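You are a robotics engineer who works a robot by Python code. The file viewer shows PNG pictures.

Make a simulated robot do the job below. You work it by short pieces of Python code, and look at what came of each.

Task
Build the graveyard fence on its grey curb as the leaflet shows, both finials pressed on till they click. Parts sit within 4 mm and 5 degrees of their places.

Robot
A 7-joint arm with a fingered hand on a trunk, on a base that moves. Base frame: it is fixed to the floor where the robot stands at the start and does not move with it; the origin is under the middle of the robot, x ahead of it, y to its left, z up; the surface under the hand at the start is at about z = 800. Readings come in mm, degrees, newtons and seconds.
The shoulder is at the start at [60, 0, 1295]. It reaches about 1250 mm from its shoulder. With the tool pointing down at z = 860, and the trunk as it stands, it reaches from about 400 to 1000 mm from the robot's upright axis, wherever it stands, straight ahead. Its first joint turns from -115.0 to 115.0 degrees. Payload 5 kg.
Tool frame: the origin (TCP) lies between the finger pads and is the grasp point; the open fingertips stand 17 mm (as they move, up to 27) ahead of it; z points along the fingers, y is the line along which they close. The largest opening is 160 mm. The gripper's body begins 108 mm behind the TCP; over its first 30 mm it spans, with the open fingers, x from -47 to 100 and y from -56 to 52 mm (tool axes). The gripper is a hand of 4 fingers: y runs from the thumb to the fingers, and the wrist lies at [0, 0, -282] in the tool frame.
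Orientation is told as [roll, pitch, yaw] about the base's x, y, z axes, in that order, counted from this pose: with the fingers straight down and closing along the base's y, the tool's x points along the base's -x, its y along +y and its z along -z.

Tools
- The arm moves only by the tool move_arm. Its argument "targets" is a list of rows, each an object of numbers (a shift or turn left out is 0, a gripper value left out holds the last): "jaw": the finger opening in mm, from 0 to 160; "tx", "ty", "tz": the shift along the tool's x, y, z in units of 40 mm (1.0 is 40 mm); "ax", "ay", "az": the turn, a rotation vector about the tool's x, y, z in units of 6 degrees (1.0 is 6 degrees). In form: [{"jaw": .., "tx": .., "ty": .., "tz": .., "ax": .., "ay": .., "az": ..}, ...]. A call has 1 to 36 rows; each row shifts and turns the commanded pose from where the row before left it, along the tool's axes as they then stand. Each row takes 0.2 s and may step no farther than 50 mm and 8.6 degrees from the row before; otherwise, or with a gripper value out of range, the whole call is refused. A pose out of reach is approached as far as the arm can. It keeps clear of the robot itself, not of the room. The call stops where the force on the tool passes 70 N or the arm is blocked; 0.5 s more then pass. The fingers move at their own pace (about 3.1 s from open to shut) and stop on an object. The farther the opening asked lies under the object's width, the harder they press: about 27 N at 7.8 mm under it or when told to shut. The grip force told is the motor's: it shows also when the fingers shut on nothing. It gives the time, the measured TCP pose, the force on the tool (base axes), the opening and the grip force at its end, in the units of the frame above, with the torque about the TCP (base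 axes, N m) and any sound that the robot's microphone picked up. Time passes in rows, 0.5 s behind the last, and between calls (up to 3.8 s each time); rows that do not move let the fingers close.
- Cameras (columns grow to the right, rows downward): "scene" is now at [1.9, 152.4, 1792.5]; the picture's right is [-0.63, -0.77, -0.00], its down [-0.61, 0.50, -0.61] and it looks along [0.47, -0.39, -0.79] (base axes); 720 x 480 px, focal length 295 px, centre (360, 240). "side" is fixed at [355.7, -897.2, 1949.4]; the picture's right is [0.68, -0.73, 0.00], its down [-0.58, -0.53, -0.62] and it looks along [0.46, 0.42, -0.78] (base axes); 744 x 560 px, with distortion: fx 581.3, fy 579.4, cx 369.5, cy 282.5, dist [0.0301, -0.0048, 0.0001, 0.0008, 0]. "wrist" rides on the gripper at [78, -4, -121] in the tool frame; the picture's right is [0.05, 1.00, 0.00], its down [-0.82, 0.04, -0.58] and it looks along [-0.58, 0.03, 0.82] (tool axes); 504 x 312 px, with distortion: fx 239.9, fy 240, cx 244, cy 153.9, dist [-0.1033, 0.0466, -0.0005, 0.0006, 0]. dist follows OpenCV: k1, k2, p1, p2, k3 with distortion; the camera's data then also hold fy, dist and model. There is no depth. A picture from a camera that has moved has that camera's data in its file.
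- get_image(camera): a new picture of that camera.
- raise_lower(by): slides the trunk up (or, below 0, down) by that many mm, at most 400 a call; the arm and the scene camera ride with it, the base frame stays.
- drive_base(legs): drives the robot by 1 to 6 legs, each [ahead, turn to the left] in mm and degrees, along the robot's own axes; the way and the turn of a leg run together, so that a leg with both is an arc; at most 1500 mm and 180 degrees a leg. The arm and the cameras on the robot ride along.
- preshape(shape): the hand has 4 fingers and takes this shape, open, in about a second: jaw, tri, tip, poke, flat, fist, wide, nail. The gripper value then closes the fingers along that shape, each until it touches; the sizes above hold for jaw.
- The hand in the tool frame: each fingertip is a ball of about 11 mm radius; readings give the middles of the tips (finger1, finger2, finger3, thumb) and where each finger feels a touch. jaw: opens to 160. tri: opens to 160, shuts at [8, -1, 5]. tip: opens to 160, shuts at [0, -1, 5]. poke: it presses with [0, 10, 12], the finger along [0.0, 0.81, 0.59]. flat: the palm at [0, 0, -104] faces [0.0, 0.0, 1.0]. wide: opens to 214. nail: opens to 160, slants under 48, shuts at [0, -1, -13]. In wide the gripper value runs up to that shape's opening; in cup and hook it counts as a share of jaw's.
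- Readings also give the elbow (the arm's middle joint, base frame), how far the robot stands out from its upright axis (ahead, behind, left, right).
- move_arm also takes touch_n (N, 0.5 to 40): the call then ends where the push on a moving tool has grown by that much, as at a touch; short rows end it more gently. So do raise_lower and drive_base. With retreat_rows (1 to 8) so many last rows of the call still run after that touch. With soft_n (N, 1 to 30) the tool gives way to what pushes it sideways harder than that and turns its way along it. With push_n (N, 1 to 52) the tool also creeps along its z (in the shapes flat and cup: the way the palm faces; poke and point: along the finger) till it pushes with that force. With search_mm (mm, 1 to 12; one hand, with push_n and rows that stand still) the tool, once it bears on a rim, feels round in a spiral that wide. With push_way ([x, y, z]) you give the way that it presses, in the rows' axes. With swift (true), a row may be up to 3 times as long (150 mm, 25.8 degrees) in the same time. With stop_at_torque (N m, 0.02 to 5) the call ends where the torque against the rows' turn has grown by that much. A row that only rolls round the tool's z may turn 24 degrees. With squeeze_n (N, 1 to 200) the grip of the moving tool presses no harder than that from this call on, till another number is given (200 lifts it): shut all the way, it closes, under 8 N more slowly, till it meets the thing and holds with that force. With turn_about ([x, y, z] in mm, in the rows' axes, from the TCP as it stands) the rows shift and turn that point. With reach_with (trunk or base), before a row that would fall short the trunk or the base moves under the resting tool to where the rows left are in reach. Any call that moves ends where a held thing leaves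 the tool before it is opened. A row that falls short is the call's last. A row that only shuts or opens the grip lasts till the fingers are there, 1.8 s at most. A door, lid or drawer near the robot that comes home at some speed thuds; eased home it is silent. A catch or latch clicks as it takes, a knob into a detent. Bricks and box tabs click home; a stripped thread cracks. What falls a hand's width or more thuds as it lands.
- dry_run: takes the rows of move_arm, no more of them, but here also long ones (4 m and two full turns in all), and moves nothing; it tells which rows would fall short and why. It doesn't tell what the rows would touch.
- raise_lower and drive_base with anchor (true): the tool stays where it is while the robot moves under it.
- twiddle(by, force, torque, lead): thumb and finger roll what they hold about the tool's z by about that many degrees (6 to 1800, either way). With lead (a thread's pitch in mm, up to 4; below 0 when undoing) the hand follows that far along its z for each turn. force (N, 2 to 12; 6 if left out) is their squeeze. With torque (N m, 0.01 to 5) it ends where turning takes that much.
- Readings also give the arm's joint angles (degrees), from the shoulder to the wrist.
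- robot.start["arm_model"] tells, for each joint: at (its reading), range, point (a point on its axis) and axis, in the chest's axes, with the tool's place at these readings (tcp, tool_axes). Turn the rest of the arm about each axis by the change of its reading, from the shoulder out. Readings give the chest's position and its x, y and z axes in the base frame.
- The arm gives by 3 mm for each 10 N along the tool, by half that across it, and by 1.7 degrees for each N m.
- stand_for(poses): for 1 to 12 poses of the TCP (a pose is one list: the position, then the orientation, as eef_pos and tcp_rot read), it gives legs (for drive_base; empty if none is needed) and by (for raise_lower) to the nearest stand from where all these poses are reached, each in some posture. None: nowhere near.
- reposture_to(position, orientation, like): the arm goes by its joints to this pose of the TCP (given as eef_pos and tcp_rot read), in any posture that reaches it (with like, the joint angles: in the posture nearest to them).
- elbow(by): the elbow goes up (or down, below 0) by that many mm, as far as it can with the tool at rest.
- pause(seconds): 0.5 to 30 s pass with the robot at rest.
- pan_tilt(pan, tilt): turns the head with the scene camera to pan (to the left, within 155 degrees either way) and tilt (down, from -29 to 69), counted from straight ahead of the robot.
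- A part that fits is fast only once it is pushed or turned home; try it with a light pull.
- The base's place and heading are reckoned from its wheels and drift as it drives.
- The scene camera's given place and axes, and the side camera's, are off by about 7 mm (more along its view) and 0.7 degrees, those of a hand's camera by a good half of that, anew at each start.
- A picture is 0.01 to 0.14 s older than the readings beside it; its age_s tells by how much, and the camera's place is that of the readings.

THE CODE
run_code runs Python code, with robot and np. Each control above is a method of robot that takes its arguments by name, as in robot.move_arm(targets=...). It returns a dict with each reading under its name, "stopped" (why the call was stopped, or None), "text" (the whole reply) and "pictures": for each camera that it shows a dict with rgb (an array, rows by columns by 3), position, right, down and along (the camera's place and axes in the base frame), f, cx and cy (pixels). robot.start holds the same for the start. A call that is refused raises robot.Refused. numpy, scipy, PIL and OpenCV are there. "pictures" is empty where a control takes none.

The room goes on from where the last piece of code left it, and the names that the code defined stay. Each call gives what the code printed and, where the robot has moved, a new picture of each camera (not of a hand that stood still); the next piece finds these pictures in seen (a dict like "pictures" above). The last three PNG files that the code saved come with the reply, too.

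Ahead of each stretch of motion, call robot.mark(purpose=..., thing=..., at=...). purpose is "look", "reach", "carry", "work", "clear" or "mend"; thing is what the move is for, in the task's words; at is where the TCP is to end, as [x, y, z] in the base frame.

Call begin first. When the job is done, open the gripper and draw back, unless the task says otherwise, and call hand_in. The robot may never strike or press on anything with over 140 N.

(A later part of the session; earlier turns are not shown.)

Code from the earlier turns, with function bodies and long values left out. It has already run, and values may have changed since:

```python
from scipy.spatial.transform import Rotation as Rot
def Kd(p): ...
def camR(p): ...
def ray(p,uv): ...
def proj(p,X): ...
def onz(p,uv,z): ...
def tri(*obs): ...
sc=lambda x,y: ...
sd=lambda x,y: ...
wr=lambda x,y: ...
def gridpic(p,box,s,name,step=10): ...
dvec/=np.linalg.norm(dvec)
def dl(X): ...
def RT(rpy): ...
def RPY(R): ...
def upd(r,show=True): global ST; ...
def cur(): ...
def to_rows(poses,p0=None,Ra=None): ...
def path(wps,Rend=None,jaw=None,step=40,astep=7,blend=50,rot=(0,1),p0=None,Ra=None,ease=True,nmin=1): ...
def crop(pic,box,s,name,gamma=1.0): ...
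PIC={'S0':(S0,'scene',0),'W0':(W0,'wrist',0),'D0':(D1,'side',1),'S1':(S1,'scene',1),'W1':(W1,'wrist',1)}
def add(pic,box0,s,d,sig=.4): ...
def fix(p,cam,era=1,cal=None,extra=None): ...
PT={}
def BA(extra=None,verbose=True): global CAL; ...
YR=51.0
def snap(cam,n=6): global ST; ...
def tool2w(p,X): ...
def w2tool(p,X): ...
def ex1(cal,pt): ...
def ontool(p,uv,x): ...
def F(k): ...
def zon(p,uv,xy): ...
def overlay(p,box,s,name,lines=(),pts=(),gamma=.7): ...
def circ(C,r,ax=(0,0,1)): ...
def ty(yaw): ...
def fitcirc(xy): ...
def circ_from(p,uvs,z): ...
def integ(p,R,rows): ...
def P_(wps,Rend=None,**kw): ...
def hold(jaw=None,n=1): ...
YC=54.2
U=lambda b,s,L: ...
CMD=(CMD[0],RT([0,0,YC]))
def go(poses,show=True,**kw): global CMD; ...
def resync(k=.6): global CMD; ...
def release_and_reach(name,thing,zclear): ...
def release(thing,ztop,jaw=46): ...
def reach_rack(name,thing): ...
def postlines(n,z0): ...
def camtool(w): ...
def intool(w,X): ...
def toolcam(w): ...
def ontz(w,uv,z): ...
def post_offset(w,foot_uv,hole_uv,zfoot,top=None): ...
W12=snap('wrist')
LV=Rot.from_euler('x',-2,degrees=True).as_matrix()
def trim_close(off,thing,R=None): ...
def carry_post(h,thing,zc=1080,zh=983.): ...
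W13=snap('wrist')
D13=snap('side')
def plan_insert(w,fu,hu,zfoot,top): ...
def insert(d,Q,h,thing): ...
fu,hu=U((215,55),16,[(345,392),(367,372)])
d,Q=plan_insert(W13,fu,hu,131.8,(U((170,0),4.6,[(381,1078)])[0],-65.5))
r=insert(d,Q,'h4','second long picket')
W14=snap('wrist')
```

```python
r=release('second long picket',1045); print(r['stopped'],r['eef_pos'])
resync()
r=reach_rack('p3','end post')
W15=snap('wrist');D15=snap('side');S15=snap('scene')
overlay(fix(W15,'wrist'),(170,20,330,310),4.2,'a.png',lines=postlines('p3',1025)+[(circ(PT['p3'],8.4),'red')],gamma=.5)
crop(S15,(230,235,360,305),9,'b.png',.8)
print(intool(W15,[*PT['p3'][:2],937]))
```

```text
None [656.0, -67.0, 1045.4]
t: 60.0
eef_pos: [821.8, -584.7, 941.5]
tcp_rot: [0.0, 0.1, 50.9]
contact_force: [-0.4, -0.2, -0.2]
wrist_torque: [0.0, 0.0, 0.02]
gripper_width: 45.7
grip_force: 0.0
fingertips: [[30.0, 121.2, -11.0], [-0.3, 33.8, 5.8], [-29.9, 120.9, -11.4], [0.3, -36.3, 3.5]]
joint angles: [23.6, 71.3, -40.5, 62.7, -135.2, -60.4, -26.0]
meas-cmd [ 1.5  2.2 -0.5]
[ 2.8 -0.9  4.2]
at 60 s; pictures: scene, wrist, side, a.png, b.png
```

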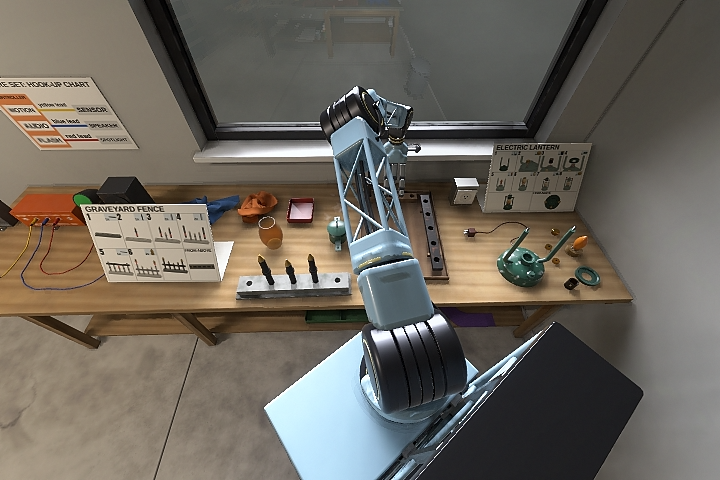

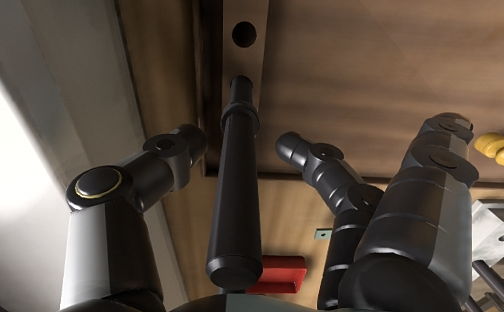

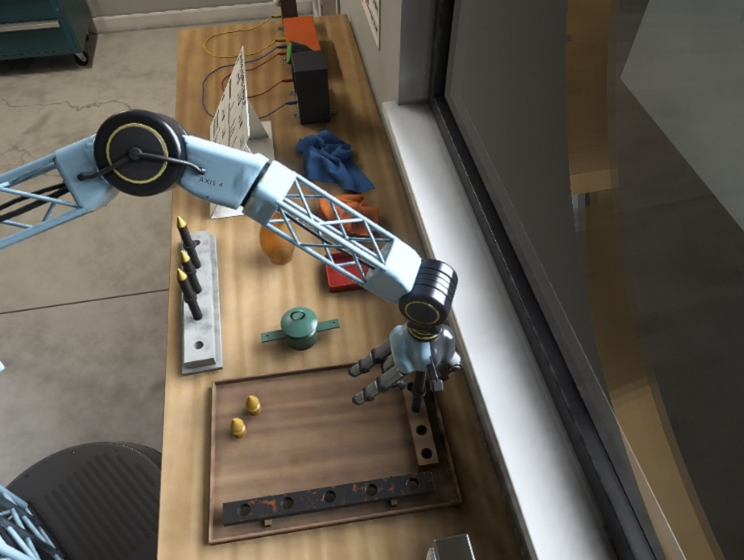

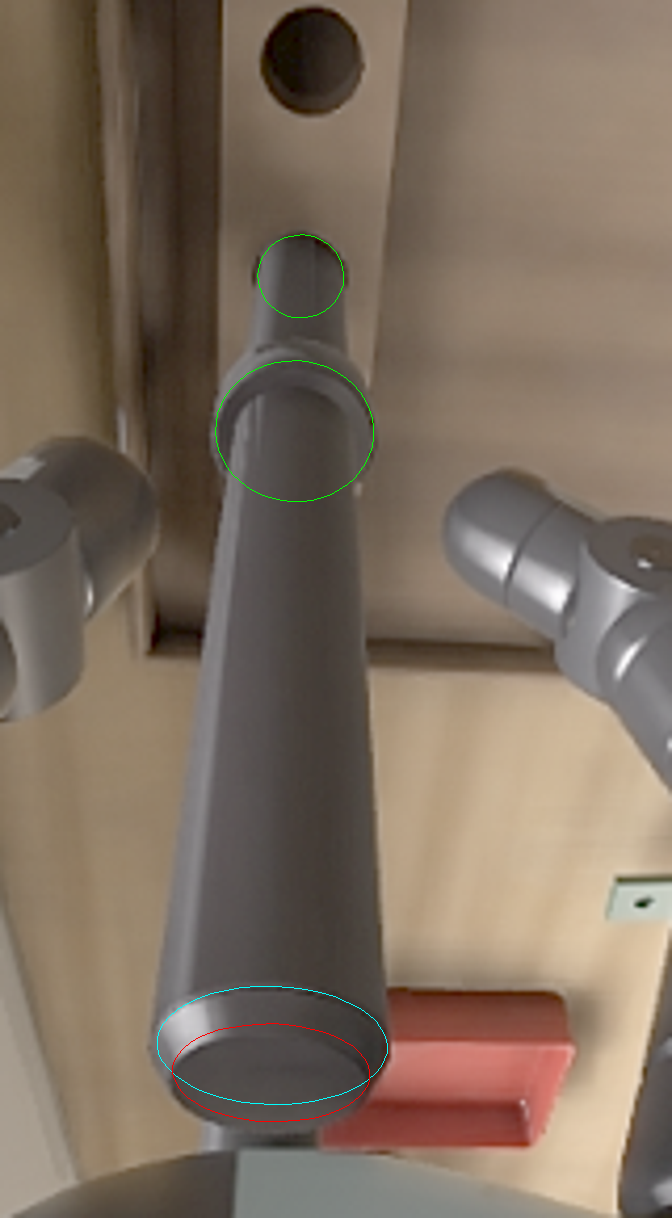

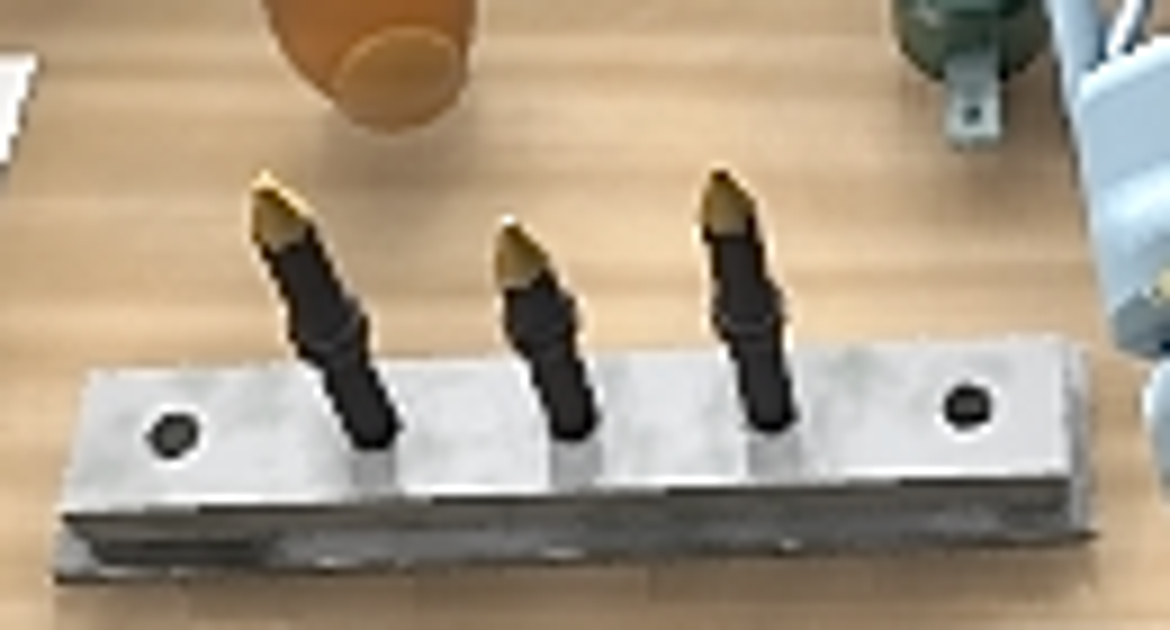

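```python
def trim_close(off,thing):
    T=CMD[0]+RT([0,0,YR])@np.array([off[0],off[1]-.8,0]); R=RT([0,0,YR])
    robot.mark(purpose="reach",thing=thing,at=T.round().tolist())
    return go([(T,R,34),(T,R,0),(T,R,0)])
r=trim_close([2.5,-.9],'end post')
assert 15<r['gripper_width']<22
zg=r['eef_pos'][2]
resync(.4)
r=go(carry_post('h1','end post',1080,982))
W16=snap('wrist');D16=snap('side')
crop(W16,(215,55,270,125),16,'a.png',.7)
crop(W16,(170,0,330,310),4,'b.png',.6)
crop(D16,(160,170,235,285),10,'c.png',.8)
```

```text
t: 62.3
eef_pos: [821.1, -587.1, 941.9]
tcp_rot: [0.0, 0.1, 50.9]
contact_force: [-0.8, 0.6, 0.1]
mean force: [-0.29, 0.04, 0.15]
wrist_torque: [0.01, 0.05, -0.01]
gripper_width: 16.9
grip_force: 26.8
fingertips: [[30.0, 103.7, 0.7], [0.1, 17.7, 5.7], [-30.0, 105.0, -0.2], [-0.3, -18.6, 2.5]]
touch: [-, [1.4, 11.3, 4.7], -, [2.0, -10.0, 3.4]]
joint angles: [23.9, 71.4, -40.6, 62.3, -135.2, -60.7, -26.1]
meas-cmd [ 1.   2.8 -0.1]
t: 68.0
eef_pos: [790.9, 134.8, 980.7]
tcp_rot: [2.1, -0.1, 54.2]
contact_force: [-0.9, -0.7, -0.6]
wrist_torque: [-0.02, -0.06, -0.01]
gripper_width: 16.8
grip_force: 27.1
fingertips: [[30.2, 101.9, 3.0], [0.1, 17.7, 5.7], [-29.9, 93.2, 3.7], [-0.3, -18.6, 2.5]]
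touch: [-, [0.9, 11.2, 5.2], -, [2.2, -9.7, 3.7]]
joint angles: [-41.5, 48.4, -38.8, 109.6, -131.9, -41.5, 8.7]
meas-cmd [-1.5  2.5 -1.3]
at 68 s; pictures: scene, wrist, side, a.png, b.png, c.png
```

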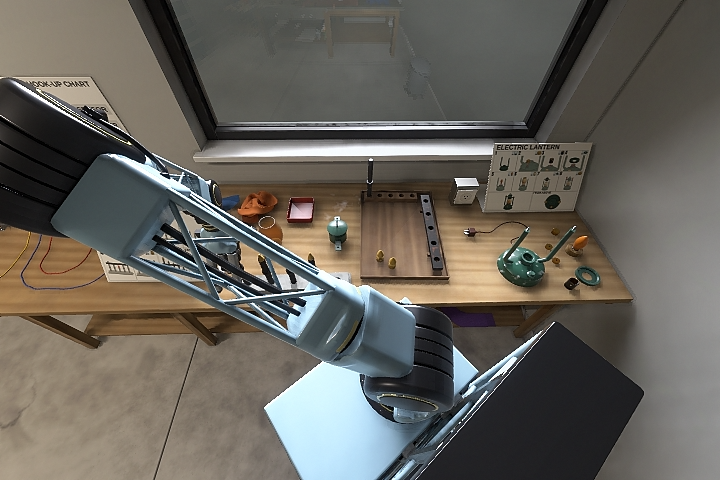

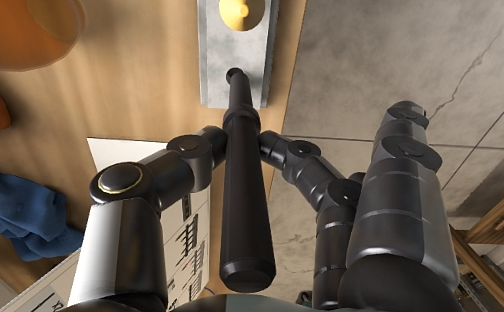

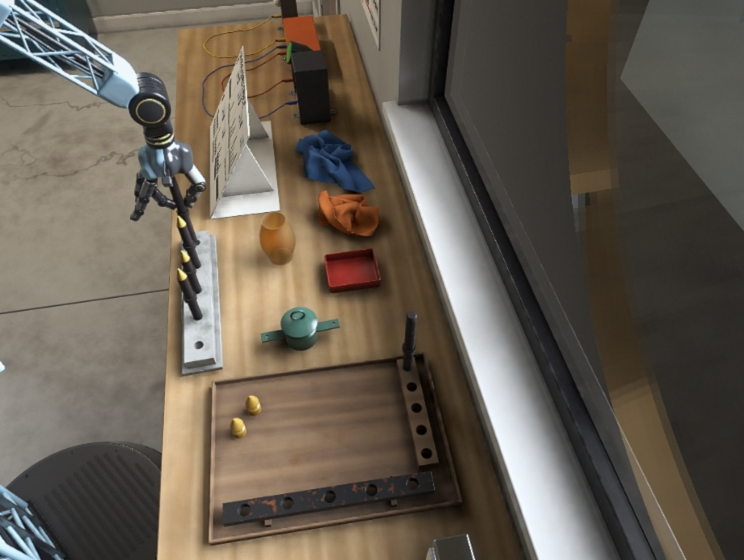

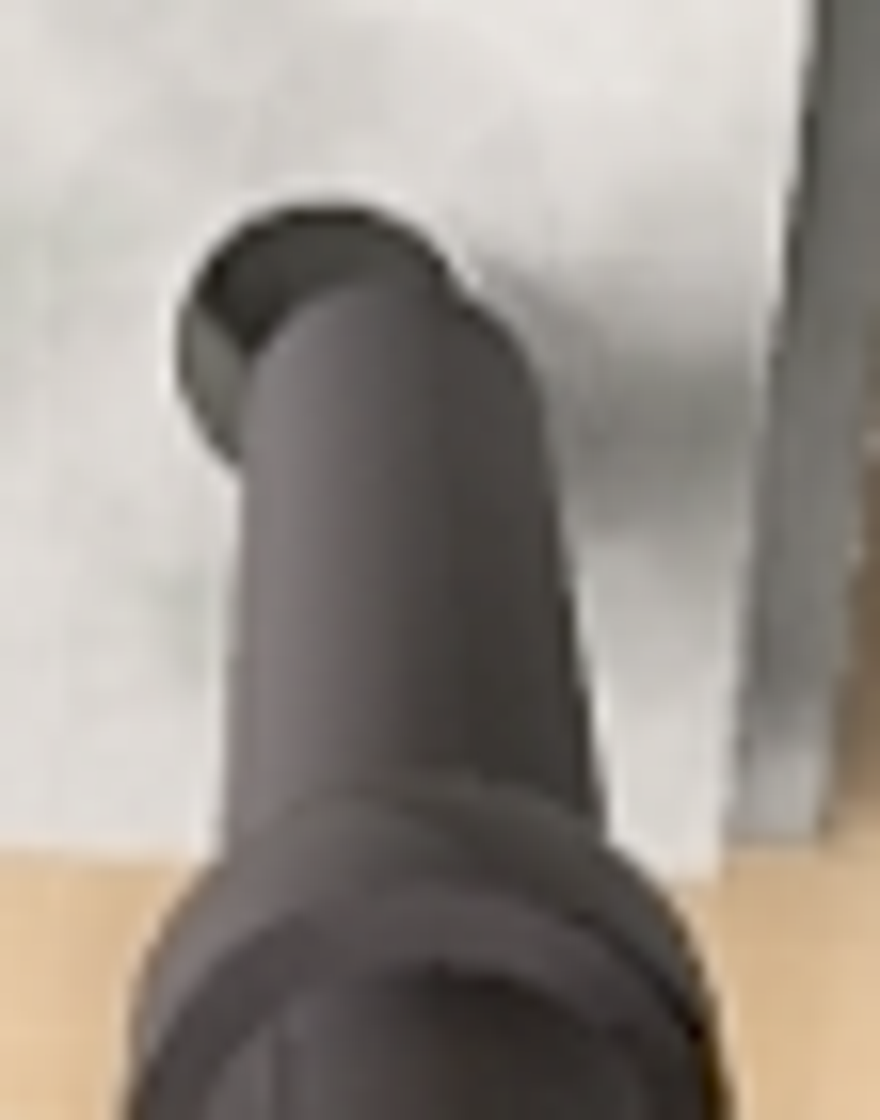

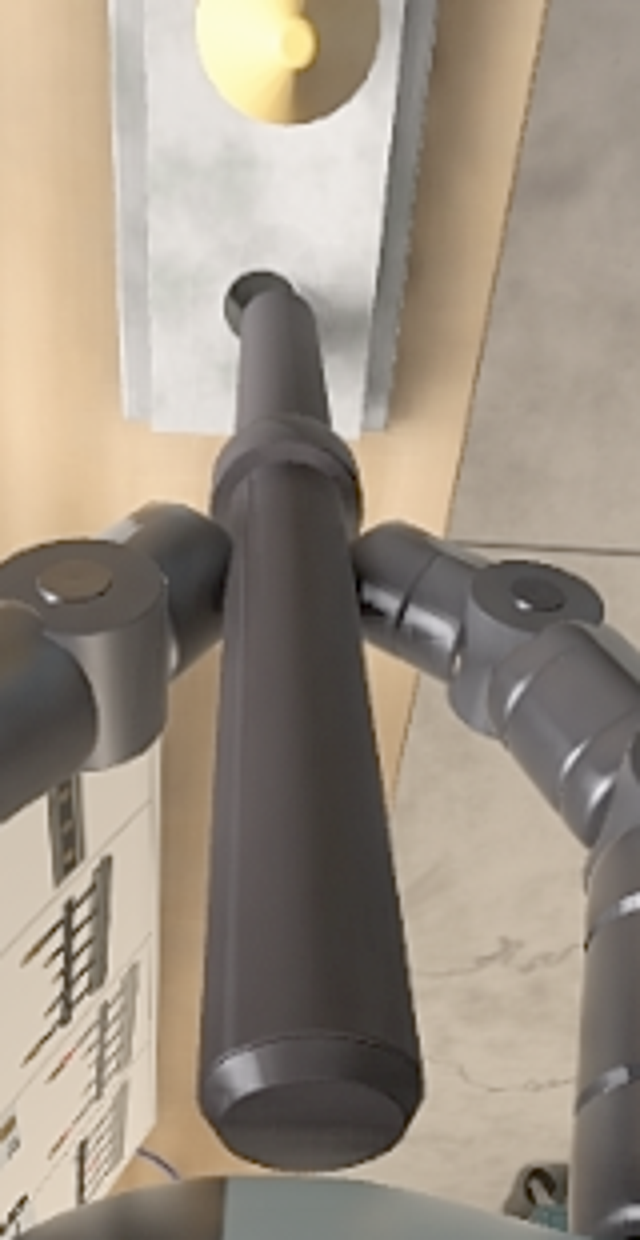

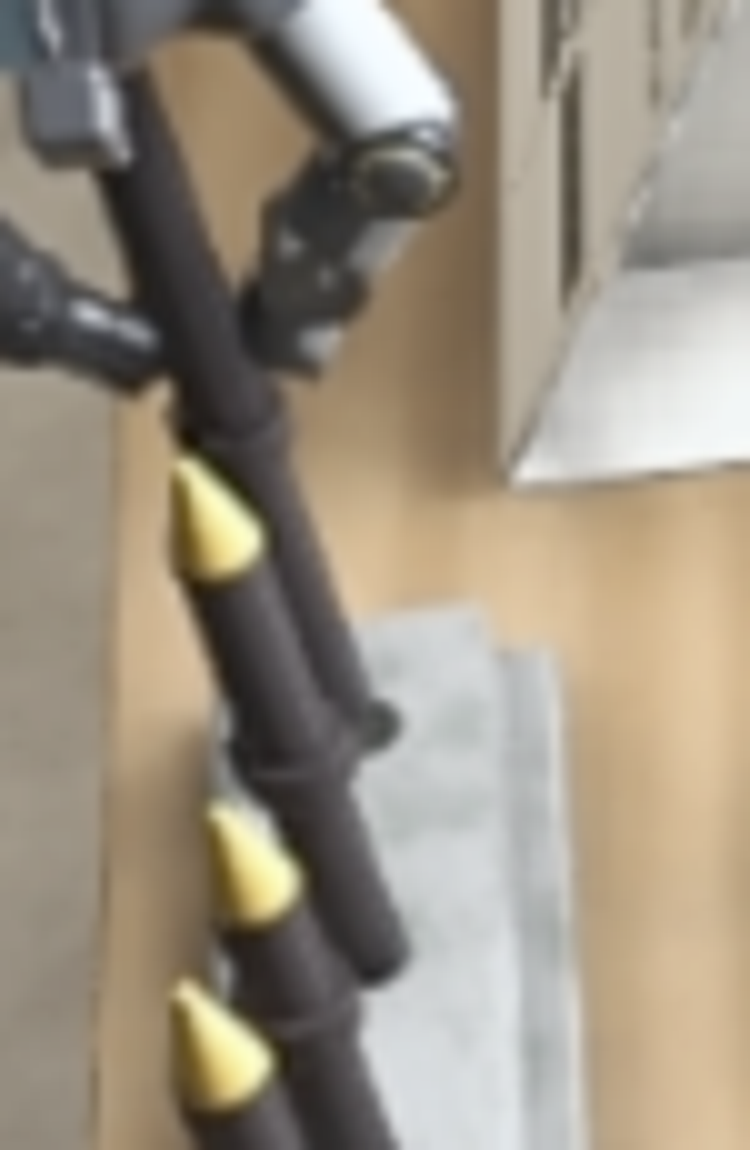

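```python
fu,hu=U((215,55),16,[(395,412),(322,350)])
d,Q=plan_insert(W16,fu,hu,133.9,(U((170,0),4,[(311,1123)])[0],-86));print(d)
PIC['W16']=(W16,'wrist',1); add('W16',(215,55),16,{'h1':(322,350)}); add('W16',(170,0),4,{'curbc3':(152,432)})
r=insert(d,Q,'h1','end post')
W17=snap('wrist')
crop(W17,(170,0,330,310),4,'b.png',.6)
```

```text
foot [  0.5  -3.3 133.9] top [ -0.3   4.1 -86. ] tilt [ 0.1 -0.2 -0. ] hole-foot (tool) [ 1.1 -5.5  9.3]
[ 3.1 -4.  -9.5]
t: 71.1
eef_pos: [795.6, 130.1, 947.4]
tcp_rot: [2.1, -0.1, 54.2]
contact_force: [0.5, 0.6, 0.7]
wrist_torque: [0.05, 0.01, 0.03]
gripper_width: 16.8
grip_force: 26.7
fingertips: [[30.2, 101.9, 3.0], [0.1, 17.7, 5.7], [-29.9, 93.2, 3.7], [-0.3, -18.6, 2.5]]
touch: [-, [1.1, 10.7, 5.4], -, [1.9, -9.6, 3.0]]
joint angles: [-39.3, 51.3, -36.5, 108.9, -129.3, -39.4, 6.2]
stopped in row 13: the force on the tool changed by as much as was asked; the commanded pose now lies on the row's line, as far along as the tool got
meas-cmd [ 1.   0.3 -0. ]
at 71 s; pictures: scene, wrist, side, b.png
```

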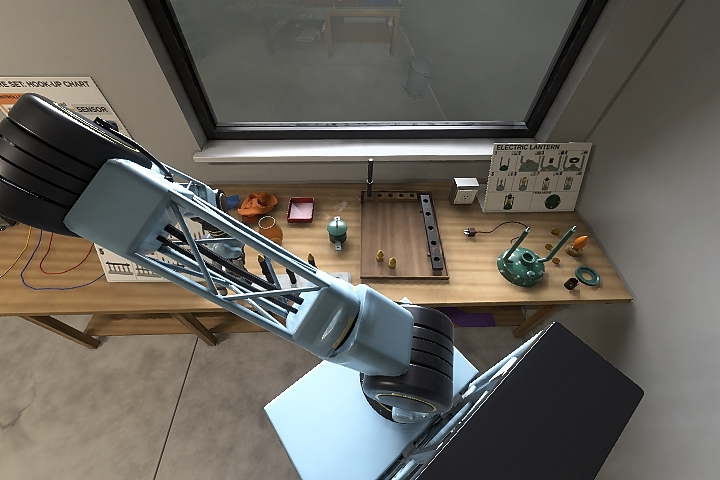

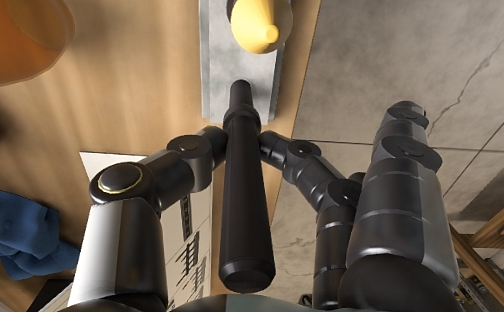

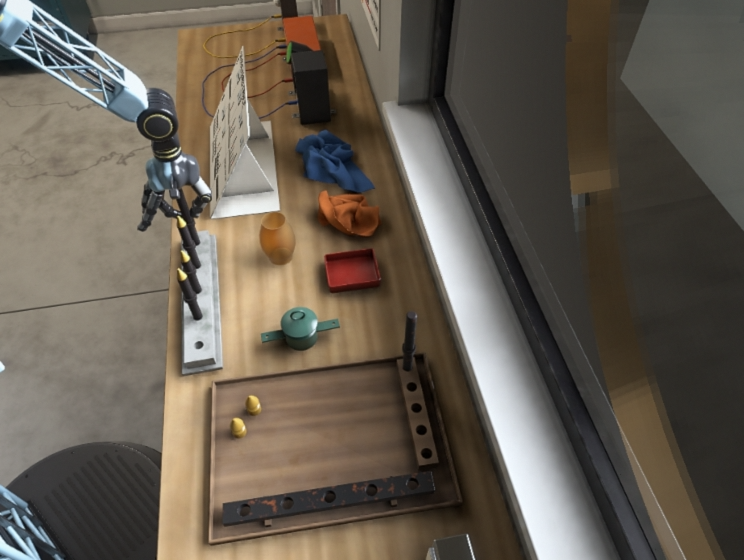

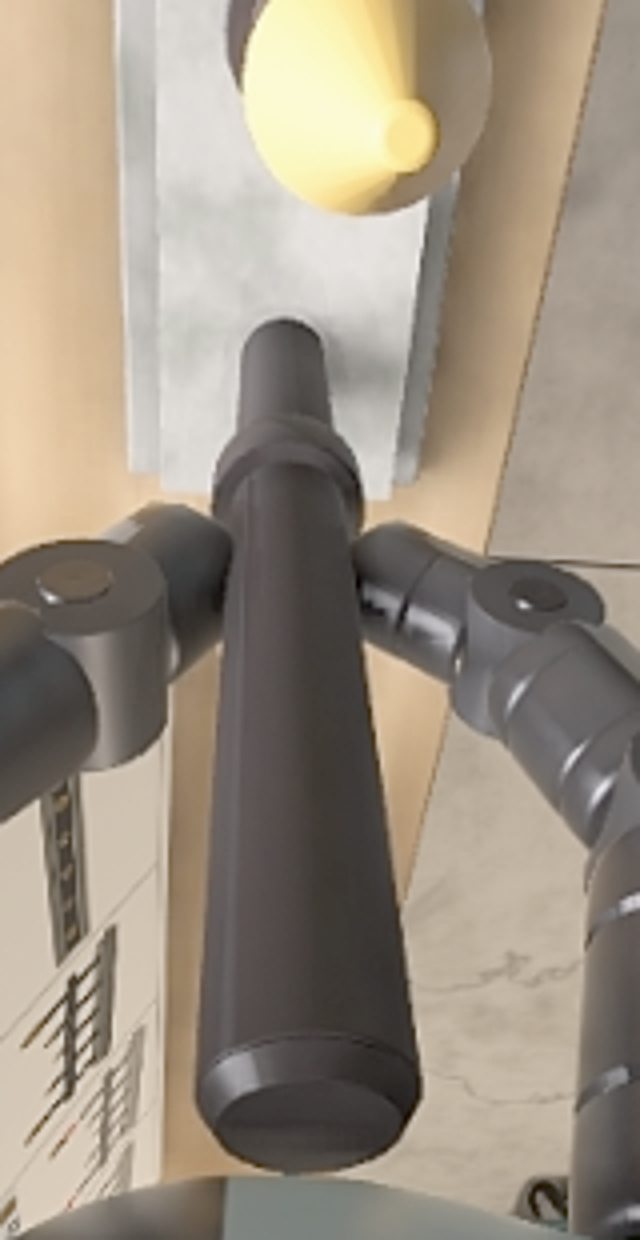

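```python
r=release('end post',1068); print(r['stopped'],r['eef_pos'])
resync()
r=reach_rack('p1','second end post')
W18=snap('wrist');D18=snap('side');S18=snap('scene')
overlay(fix(W18,'wrist'),(170,20,330,310),4.2,'a.png',lines=postlines('p1',1025)+[(circ(PT['p1'],8.4),'red')],gamma=.5)
crop(S18,(220,230,360,305),9,'b.png',.8)
print(intool(W18,[*PT['p1'][:2],937]))
```

```text
None [795.4, 129.9, 1067.6]
t: 78.7
eef_pos: [879.8, -509.2, 941.5]
tcp_rot: [0.1, -0.1, 51.0]
contact_force: [0.3, -1.0, -0.3]
wrist_torque: [0.0, -0.03, -0.01]
gripper_width: 47.4
grip_force: 0.0
fingertips: [[30.1, 122.6, -11.5], [-0.1, 33.2, 6.6], [-30.9, 122.7, -12.0], [0.1, -36.1, 4.0]]
joint angles: [17.0, 71.0, -40.7, 63.6, -134.6, -60.1, -20.4]
meas-cmd [-3.6 -0.5 -0.5]
[-3.1 -4.2  4. ]
at 79 s; pictures: scene, wrist, side, a.png, b.png
```

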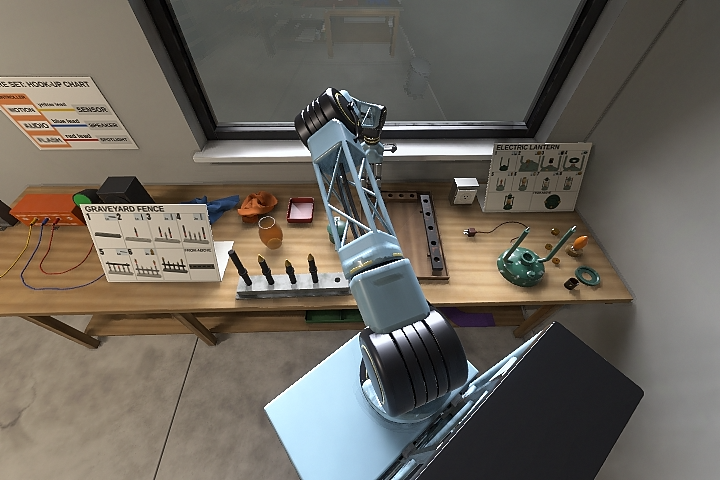

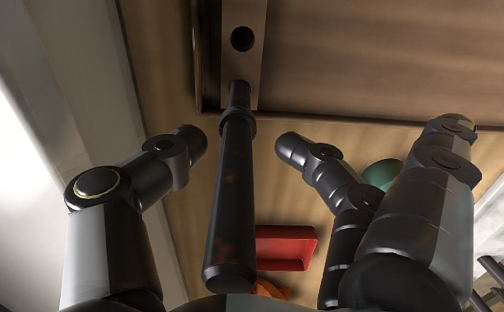

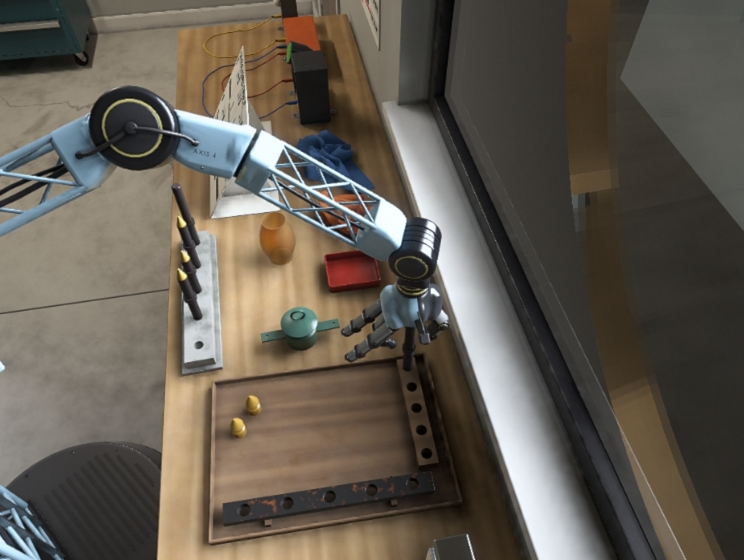

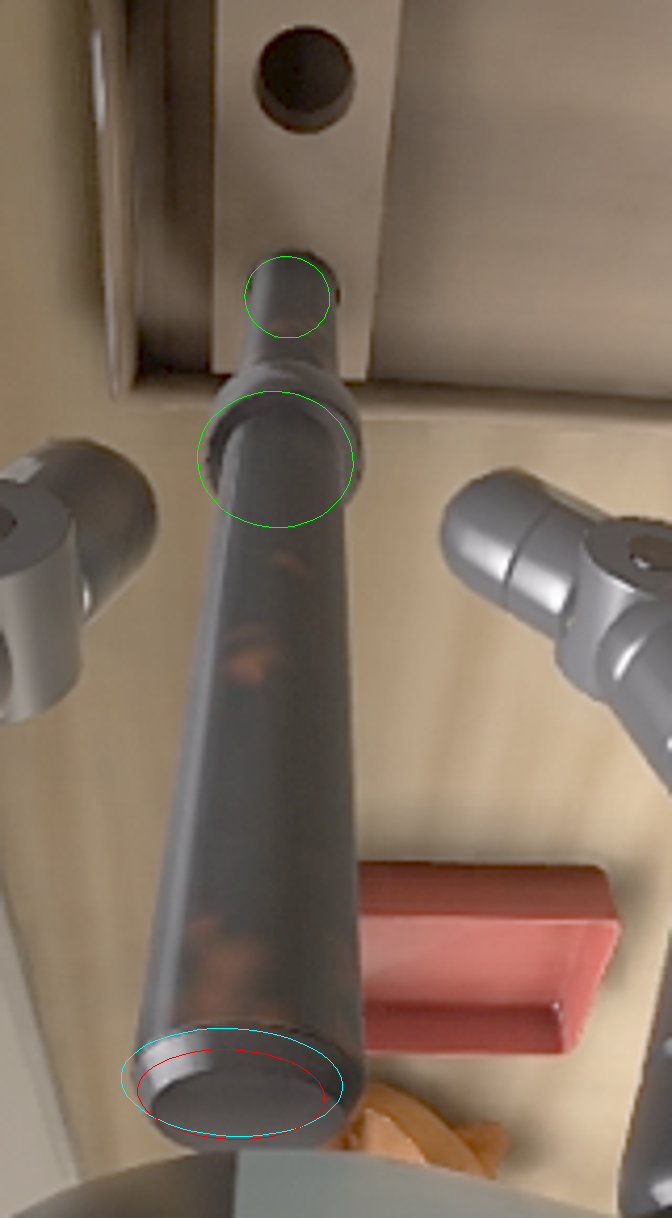

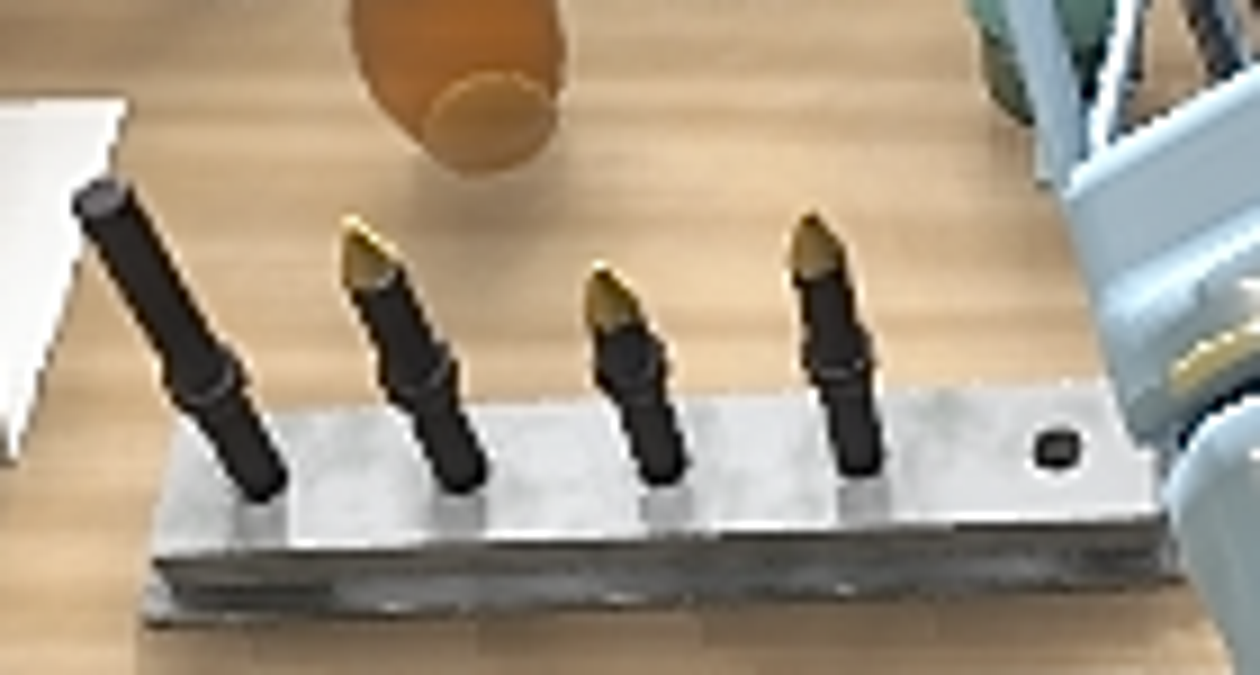

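```python
r=trim_close([-2.3,-2.6],'second end post')
assert 15<r['gripper_width']<22
zg=r['eef_pos'][2]
resync(.4)
r=go(carry_post('h5','second end post',1060,982))
W19=snap('wrist');D19=snap('side')
crop(W19,(215,55,270,125),16,'a.png',.7)
crop(W19,(170,0,330,310),4,'b.png',.6)
crop(D19,(160,260,235,375),10,'c.png',.8)
```

```text
t: 80.9
eef_pos: [884.0, -511.3, 940.2]
tcp_rot: [0.1, -0.1, 51.0]
contact_force: [-1.0, -0.8, -0.1]
mean force: [-0.04, 0.22, -0.17]
wrist_torque: [0.03, 0.03, 0.01]
gripper_width: 16.0
grip_force: 26.9
fingertips: [[30.0, 106.9, -0.7], [-0.2, 16.5, 5.5], [-29.6, 106.8, -1.0], [0.3, -20.3, 2.7]]
touch: [-, [0.4, 9.3, 5.9], -, [2.6, -10.8, 3.2]]
joint angles: [17.1, 71.4, -40.8, 62.6, -134.7, -60.6, -19.9]
meas-cmd [-3.5 -2.2 -1.8]
t: 85.2
eef_pos: [608.9, -128.6, 982.2]
tcp_rot: [2.0, 0.3, 54.0]
contact_force: [0.5, 0.7, -0.7]
wrist_torque: [-0.01, 0.01, -0.01]
gripper_width: 15.5
grip_force: 27.0
fingertips: [[30.6, 107.3, -1.1], [-0.8, 15.3, 6.0], [-30.1, 103.7, 1.4], [0.3, -20.3, 2.7]]
touch: [-, [0.1, 8.4, 5.4], -, [1.8, -11.2, 4.1]]
joint angles: [-14.3, 36.9, -36.0, 134.8, -125.6, -26.4, -32.0]
meas-cmd [ 2.5 -1.2  0.2]
at 85 s; pictures: scene, wrist, side, a.png, b.png, c.png
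```

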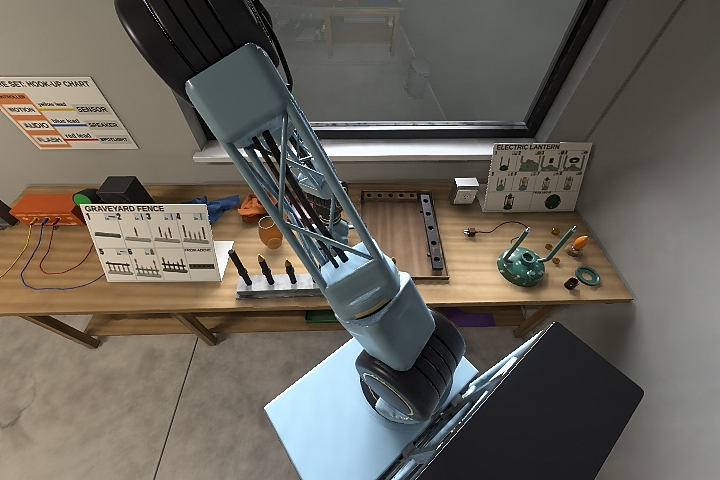

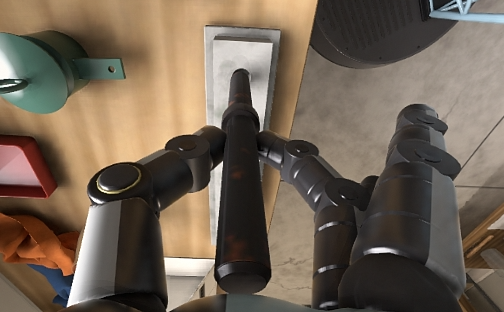

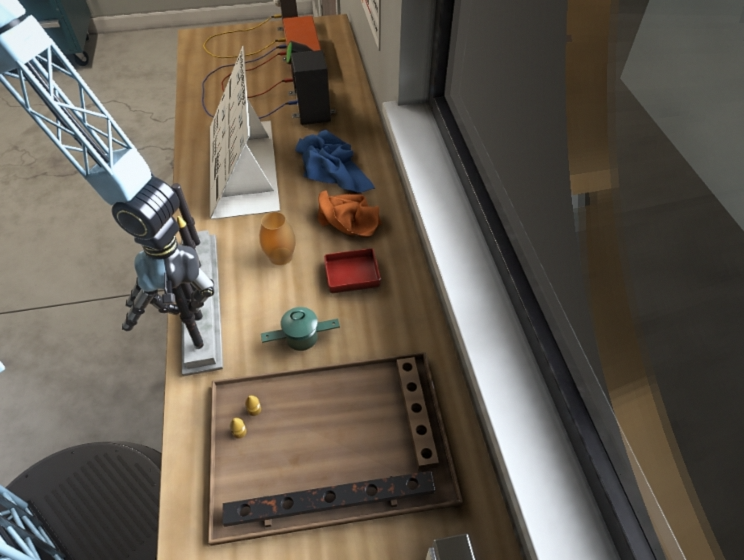

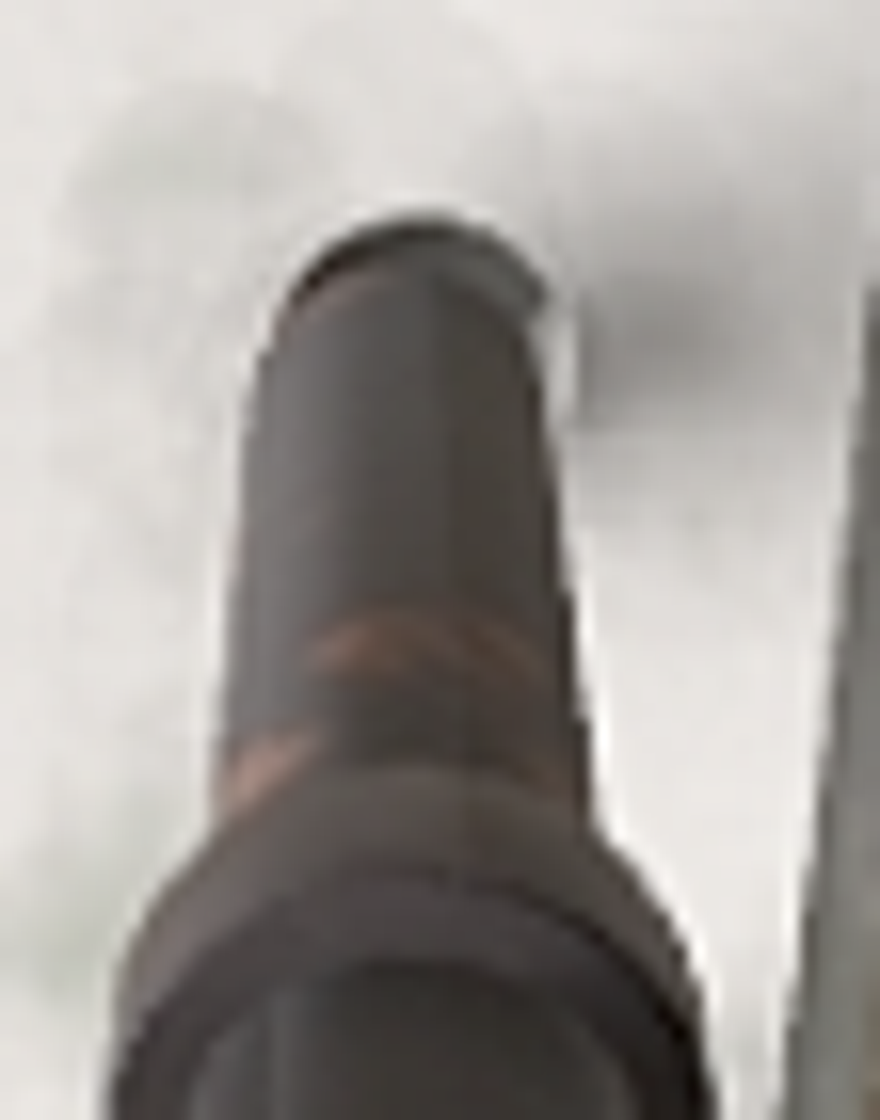

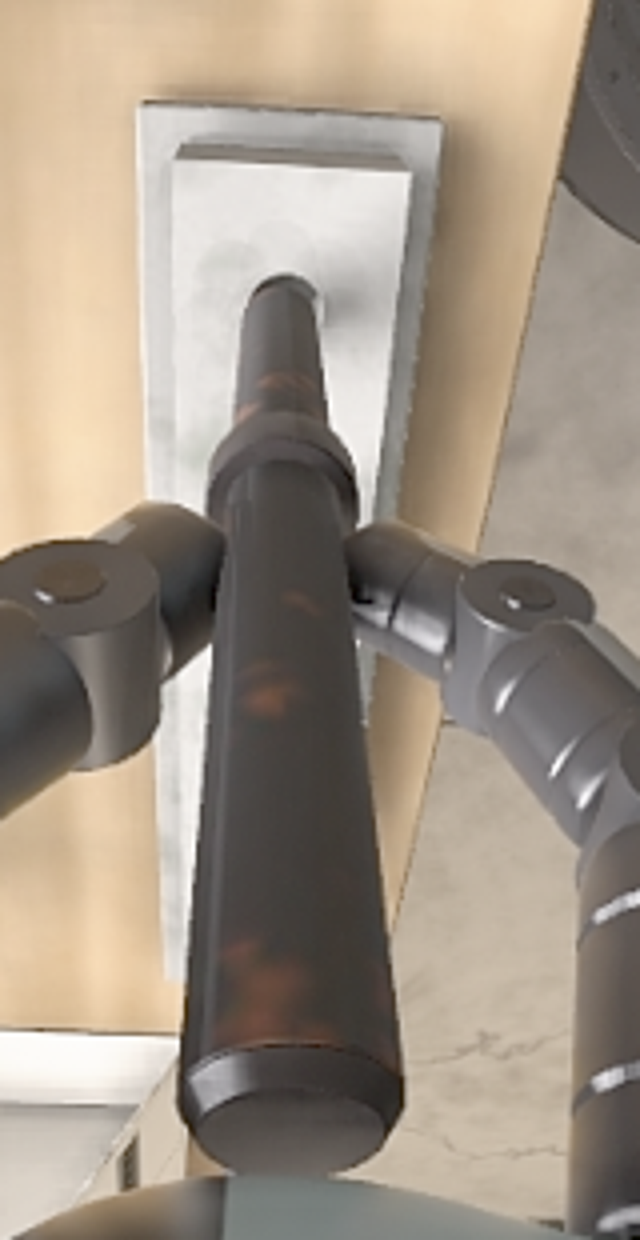

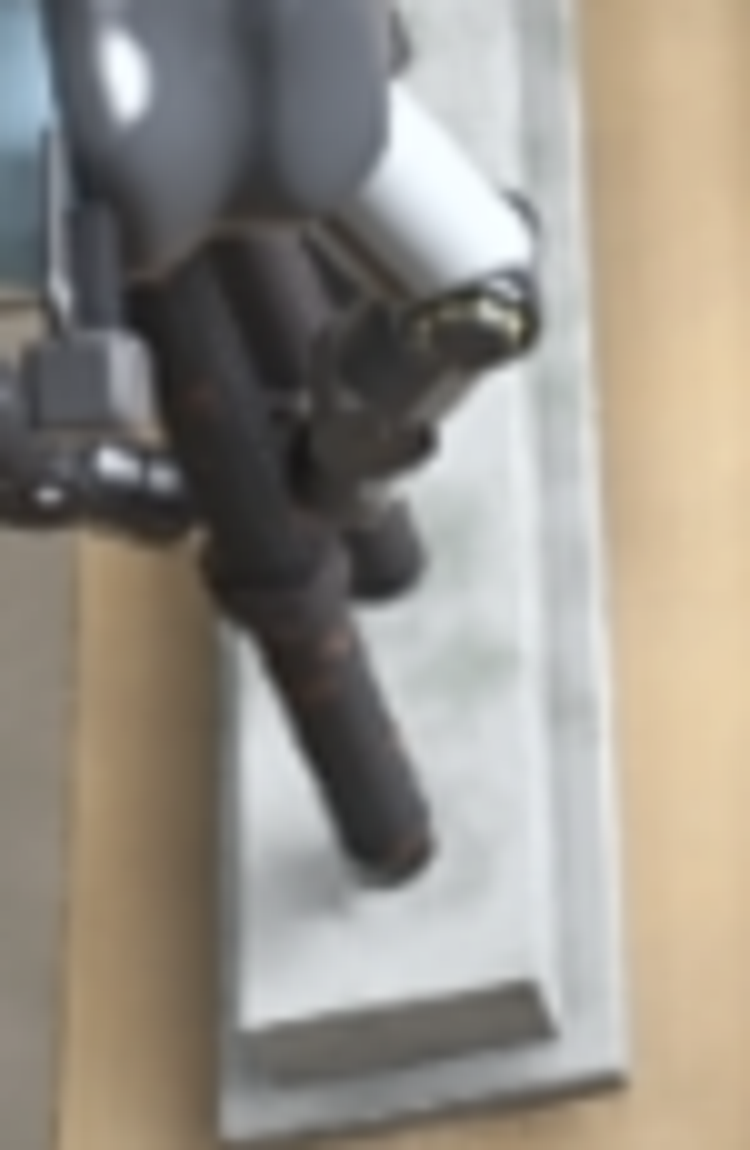

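```python
fu,hu=U((215,55),16,[(396,395),(421,362)])
d,Q=plan_insert(W19,fu,hu,132.6,(U((170,0),4,[(291,1130)])[0],-87));print(d)
PIC['W19']=(W19,'wrist',1); add('W19',(215,55),16,{'h5':(421,362)}); add('W19',(170,0),4,{'curbc':(173,159),'curbc2':(413,171)})
r=insert(d,Q,'h5','second end post')
W20=snap('wrist')
crop(W20,(170,0,330,310),4,'b.png',.6)
```

```text
foot [  2.1  -3.3 132.6] top [  0.3   2.2 -87. ] tilt [ 0.6 -0.6 -0. ] hole-foot (tool) [-1.3  1.6 11.7]
[ -2.7   1.8 -11.6]
t: 86.8
eef_pos: [604.3, -125.7, 974.2]
tcp_rot: [1.4, -0.3, 53.9]
contact_force: [0.1, 0.6, 1.6]
wrist_torque: [-0.02, -0.02, -0.02]
gripper_width: 15.6
grip_force: 27.2
fingertips: [[30.6, 107.3, -1.1], [-0.8, 15.3, 6.0], [-30.1, 103.7, 1.4], [0.3, -20.3, 2.7]]
touch: [-, [1.4, 9.2, 5.7], -, [2.4, -11.4, 4.2]]
joint angles: [-12.4, 36.8, -33.6, 135.8, -122.7, -24.2, -35.0]
stopped in row 5: the force on the tool changed by as much as was asked; the commanded pose now lies on the row's line, as far along as the tool got
meas-cmd [-1.   0.6 -0. ]
at 87 s; pictures: scene, wrist, side, b.png
```

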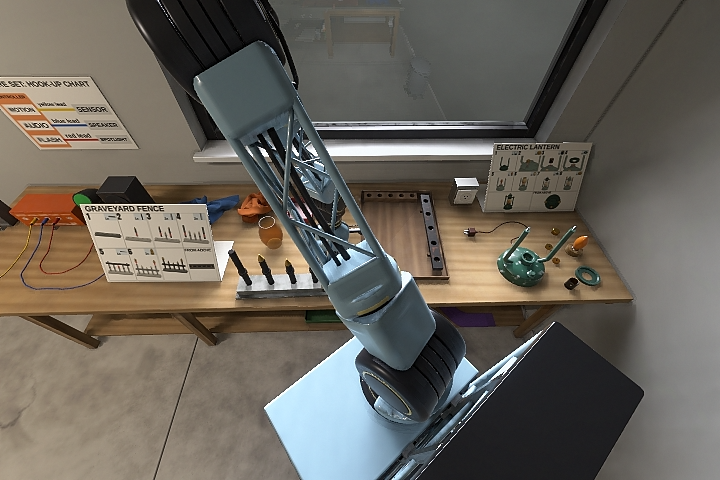

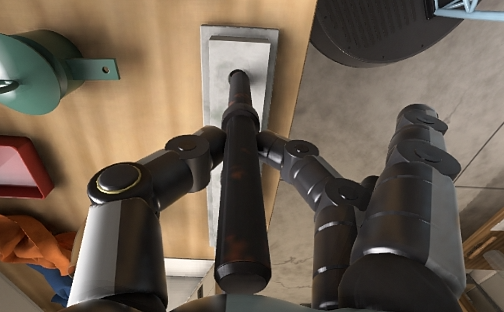

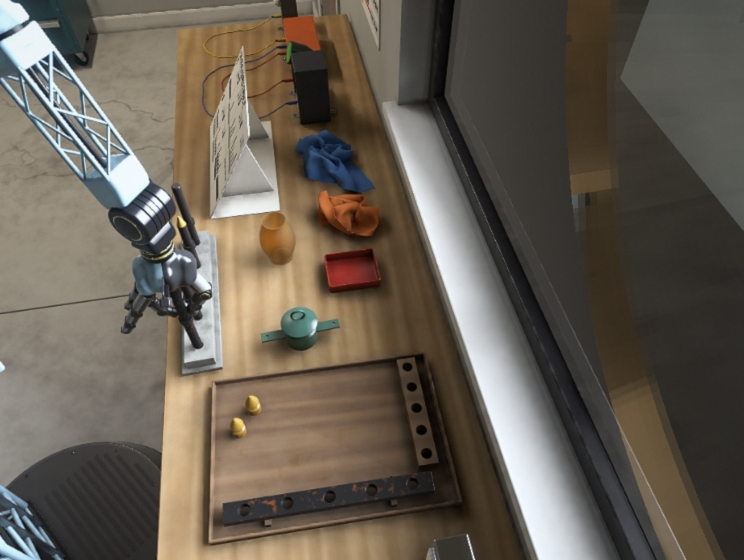

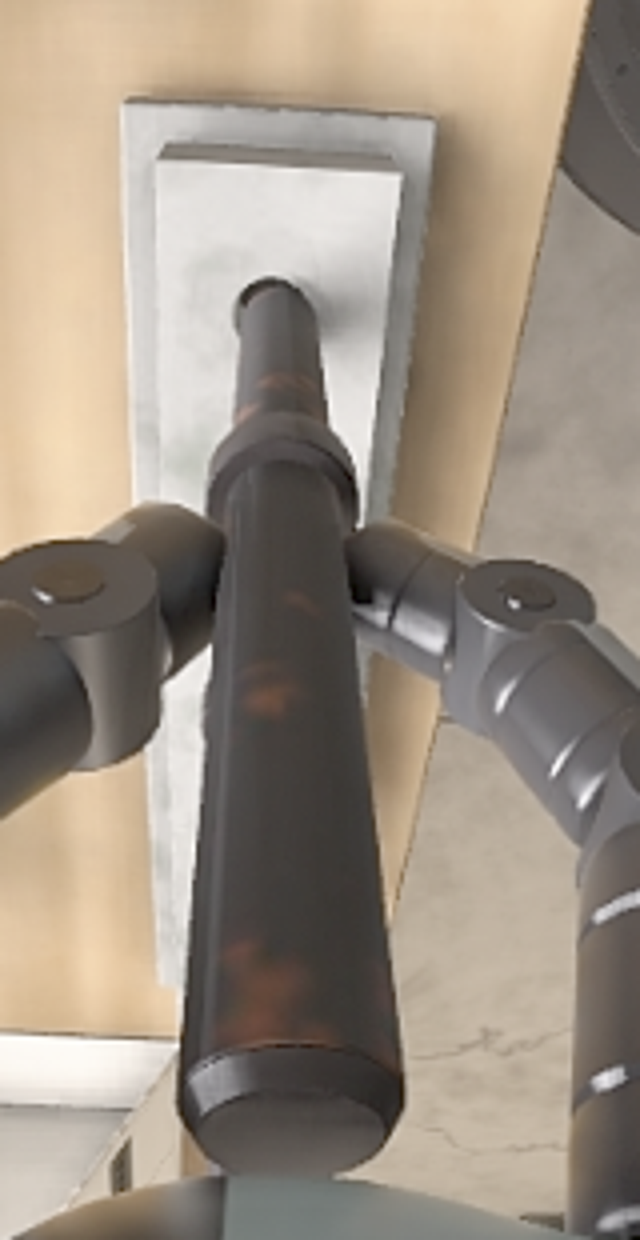

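```python
crop(W20,(215,55,270,125),16,'a.png',.7)
print(W20['tcp'][0],camtool(W20)[0],camtool(W19)[0])
```

```text
[ 604.3 -125.7  974.2] [ 606.3 -126.   974.3] [ 608.6 -127.8  981.1]
at 87 s; pictures: a.png
```

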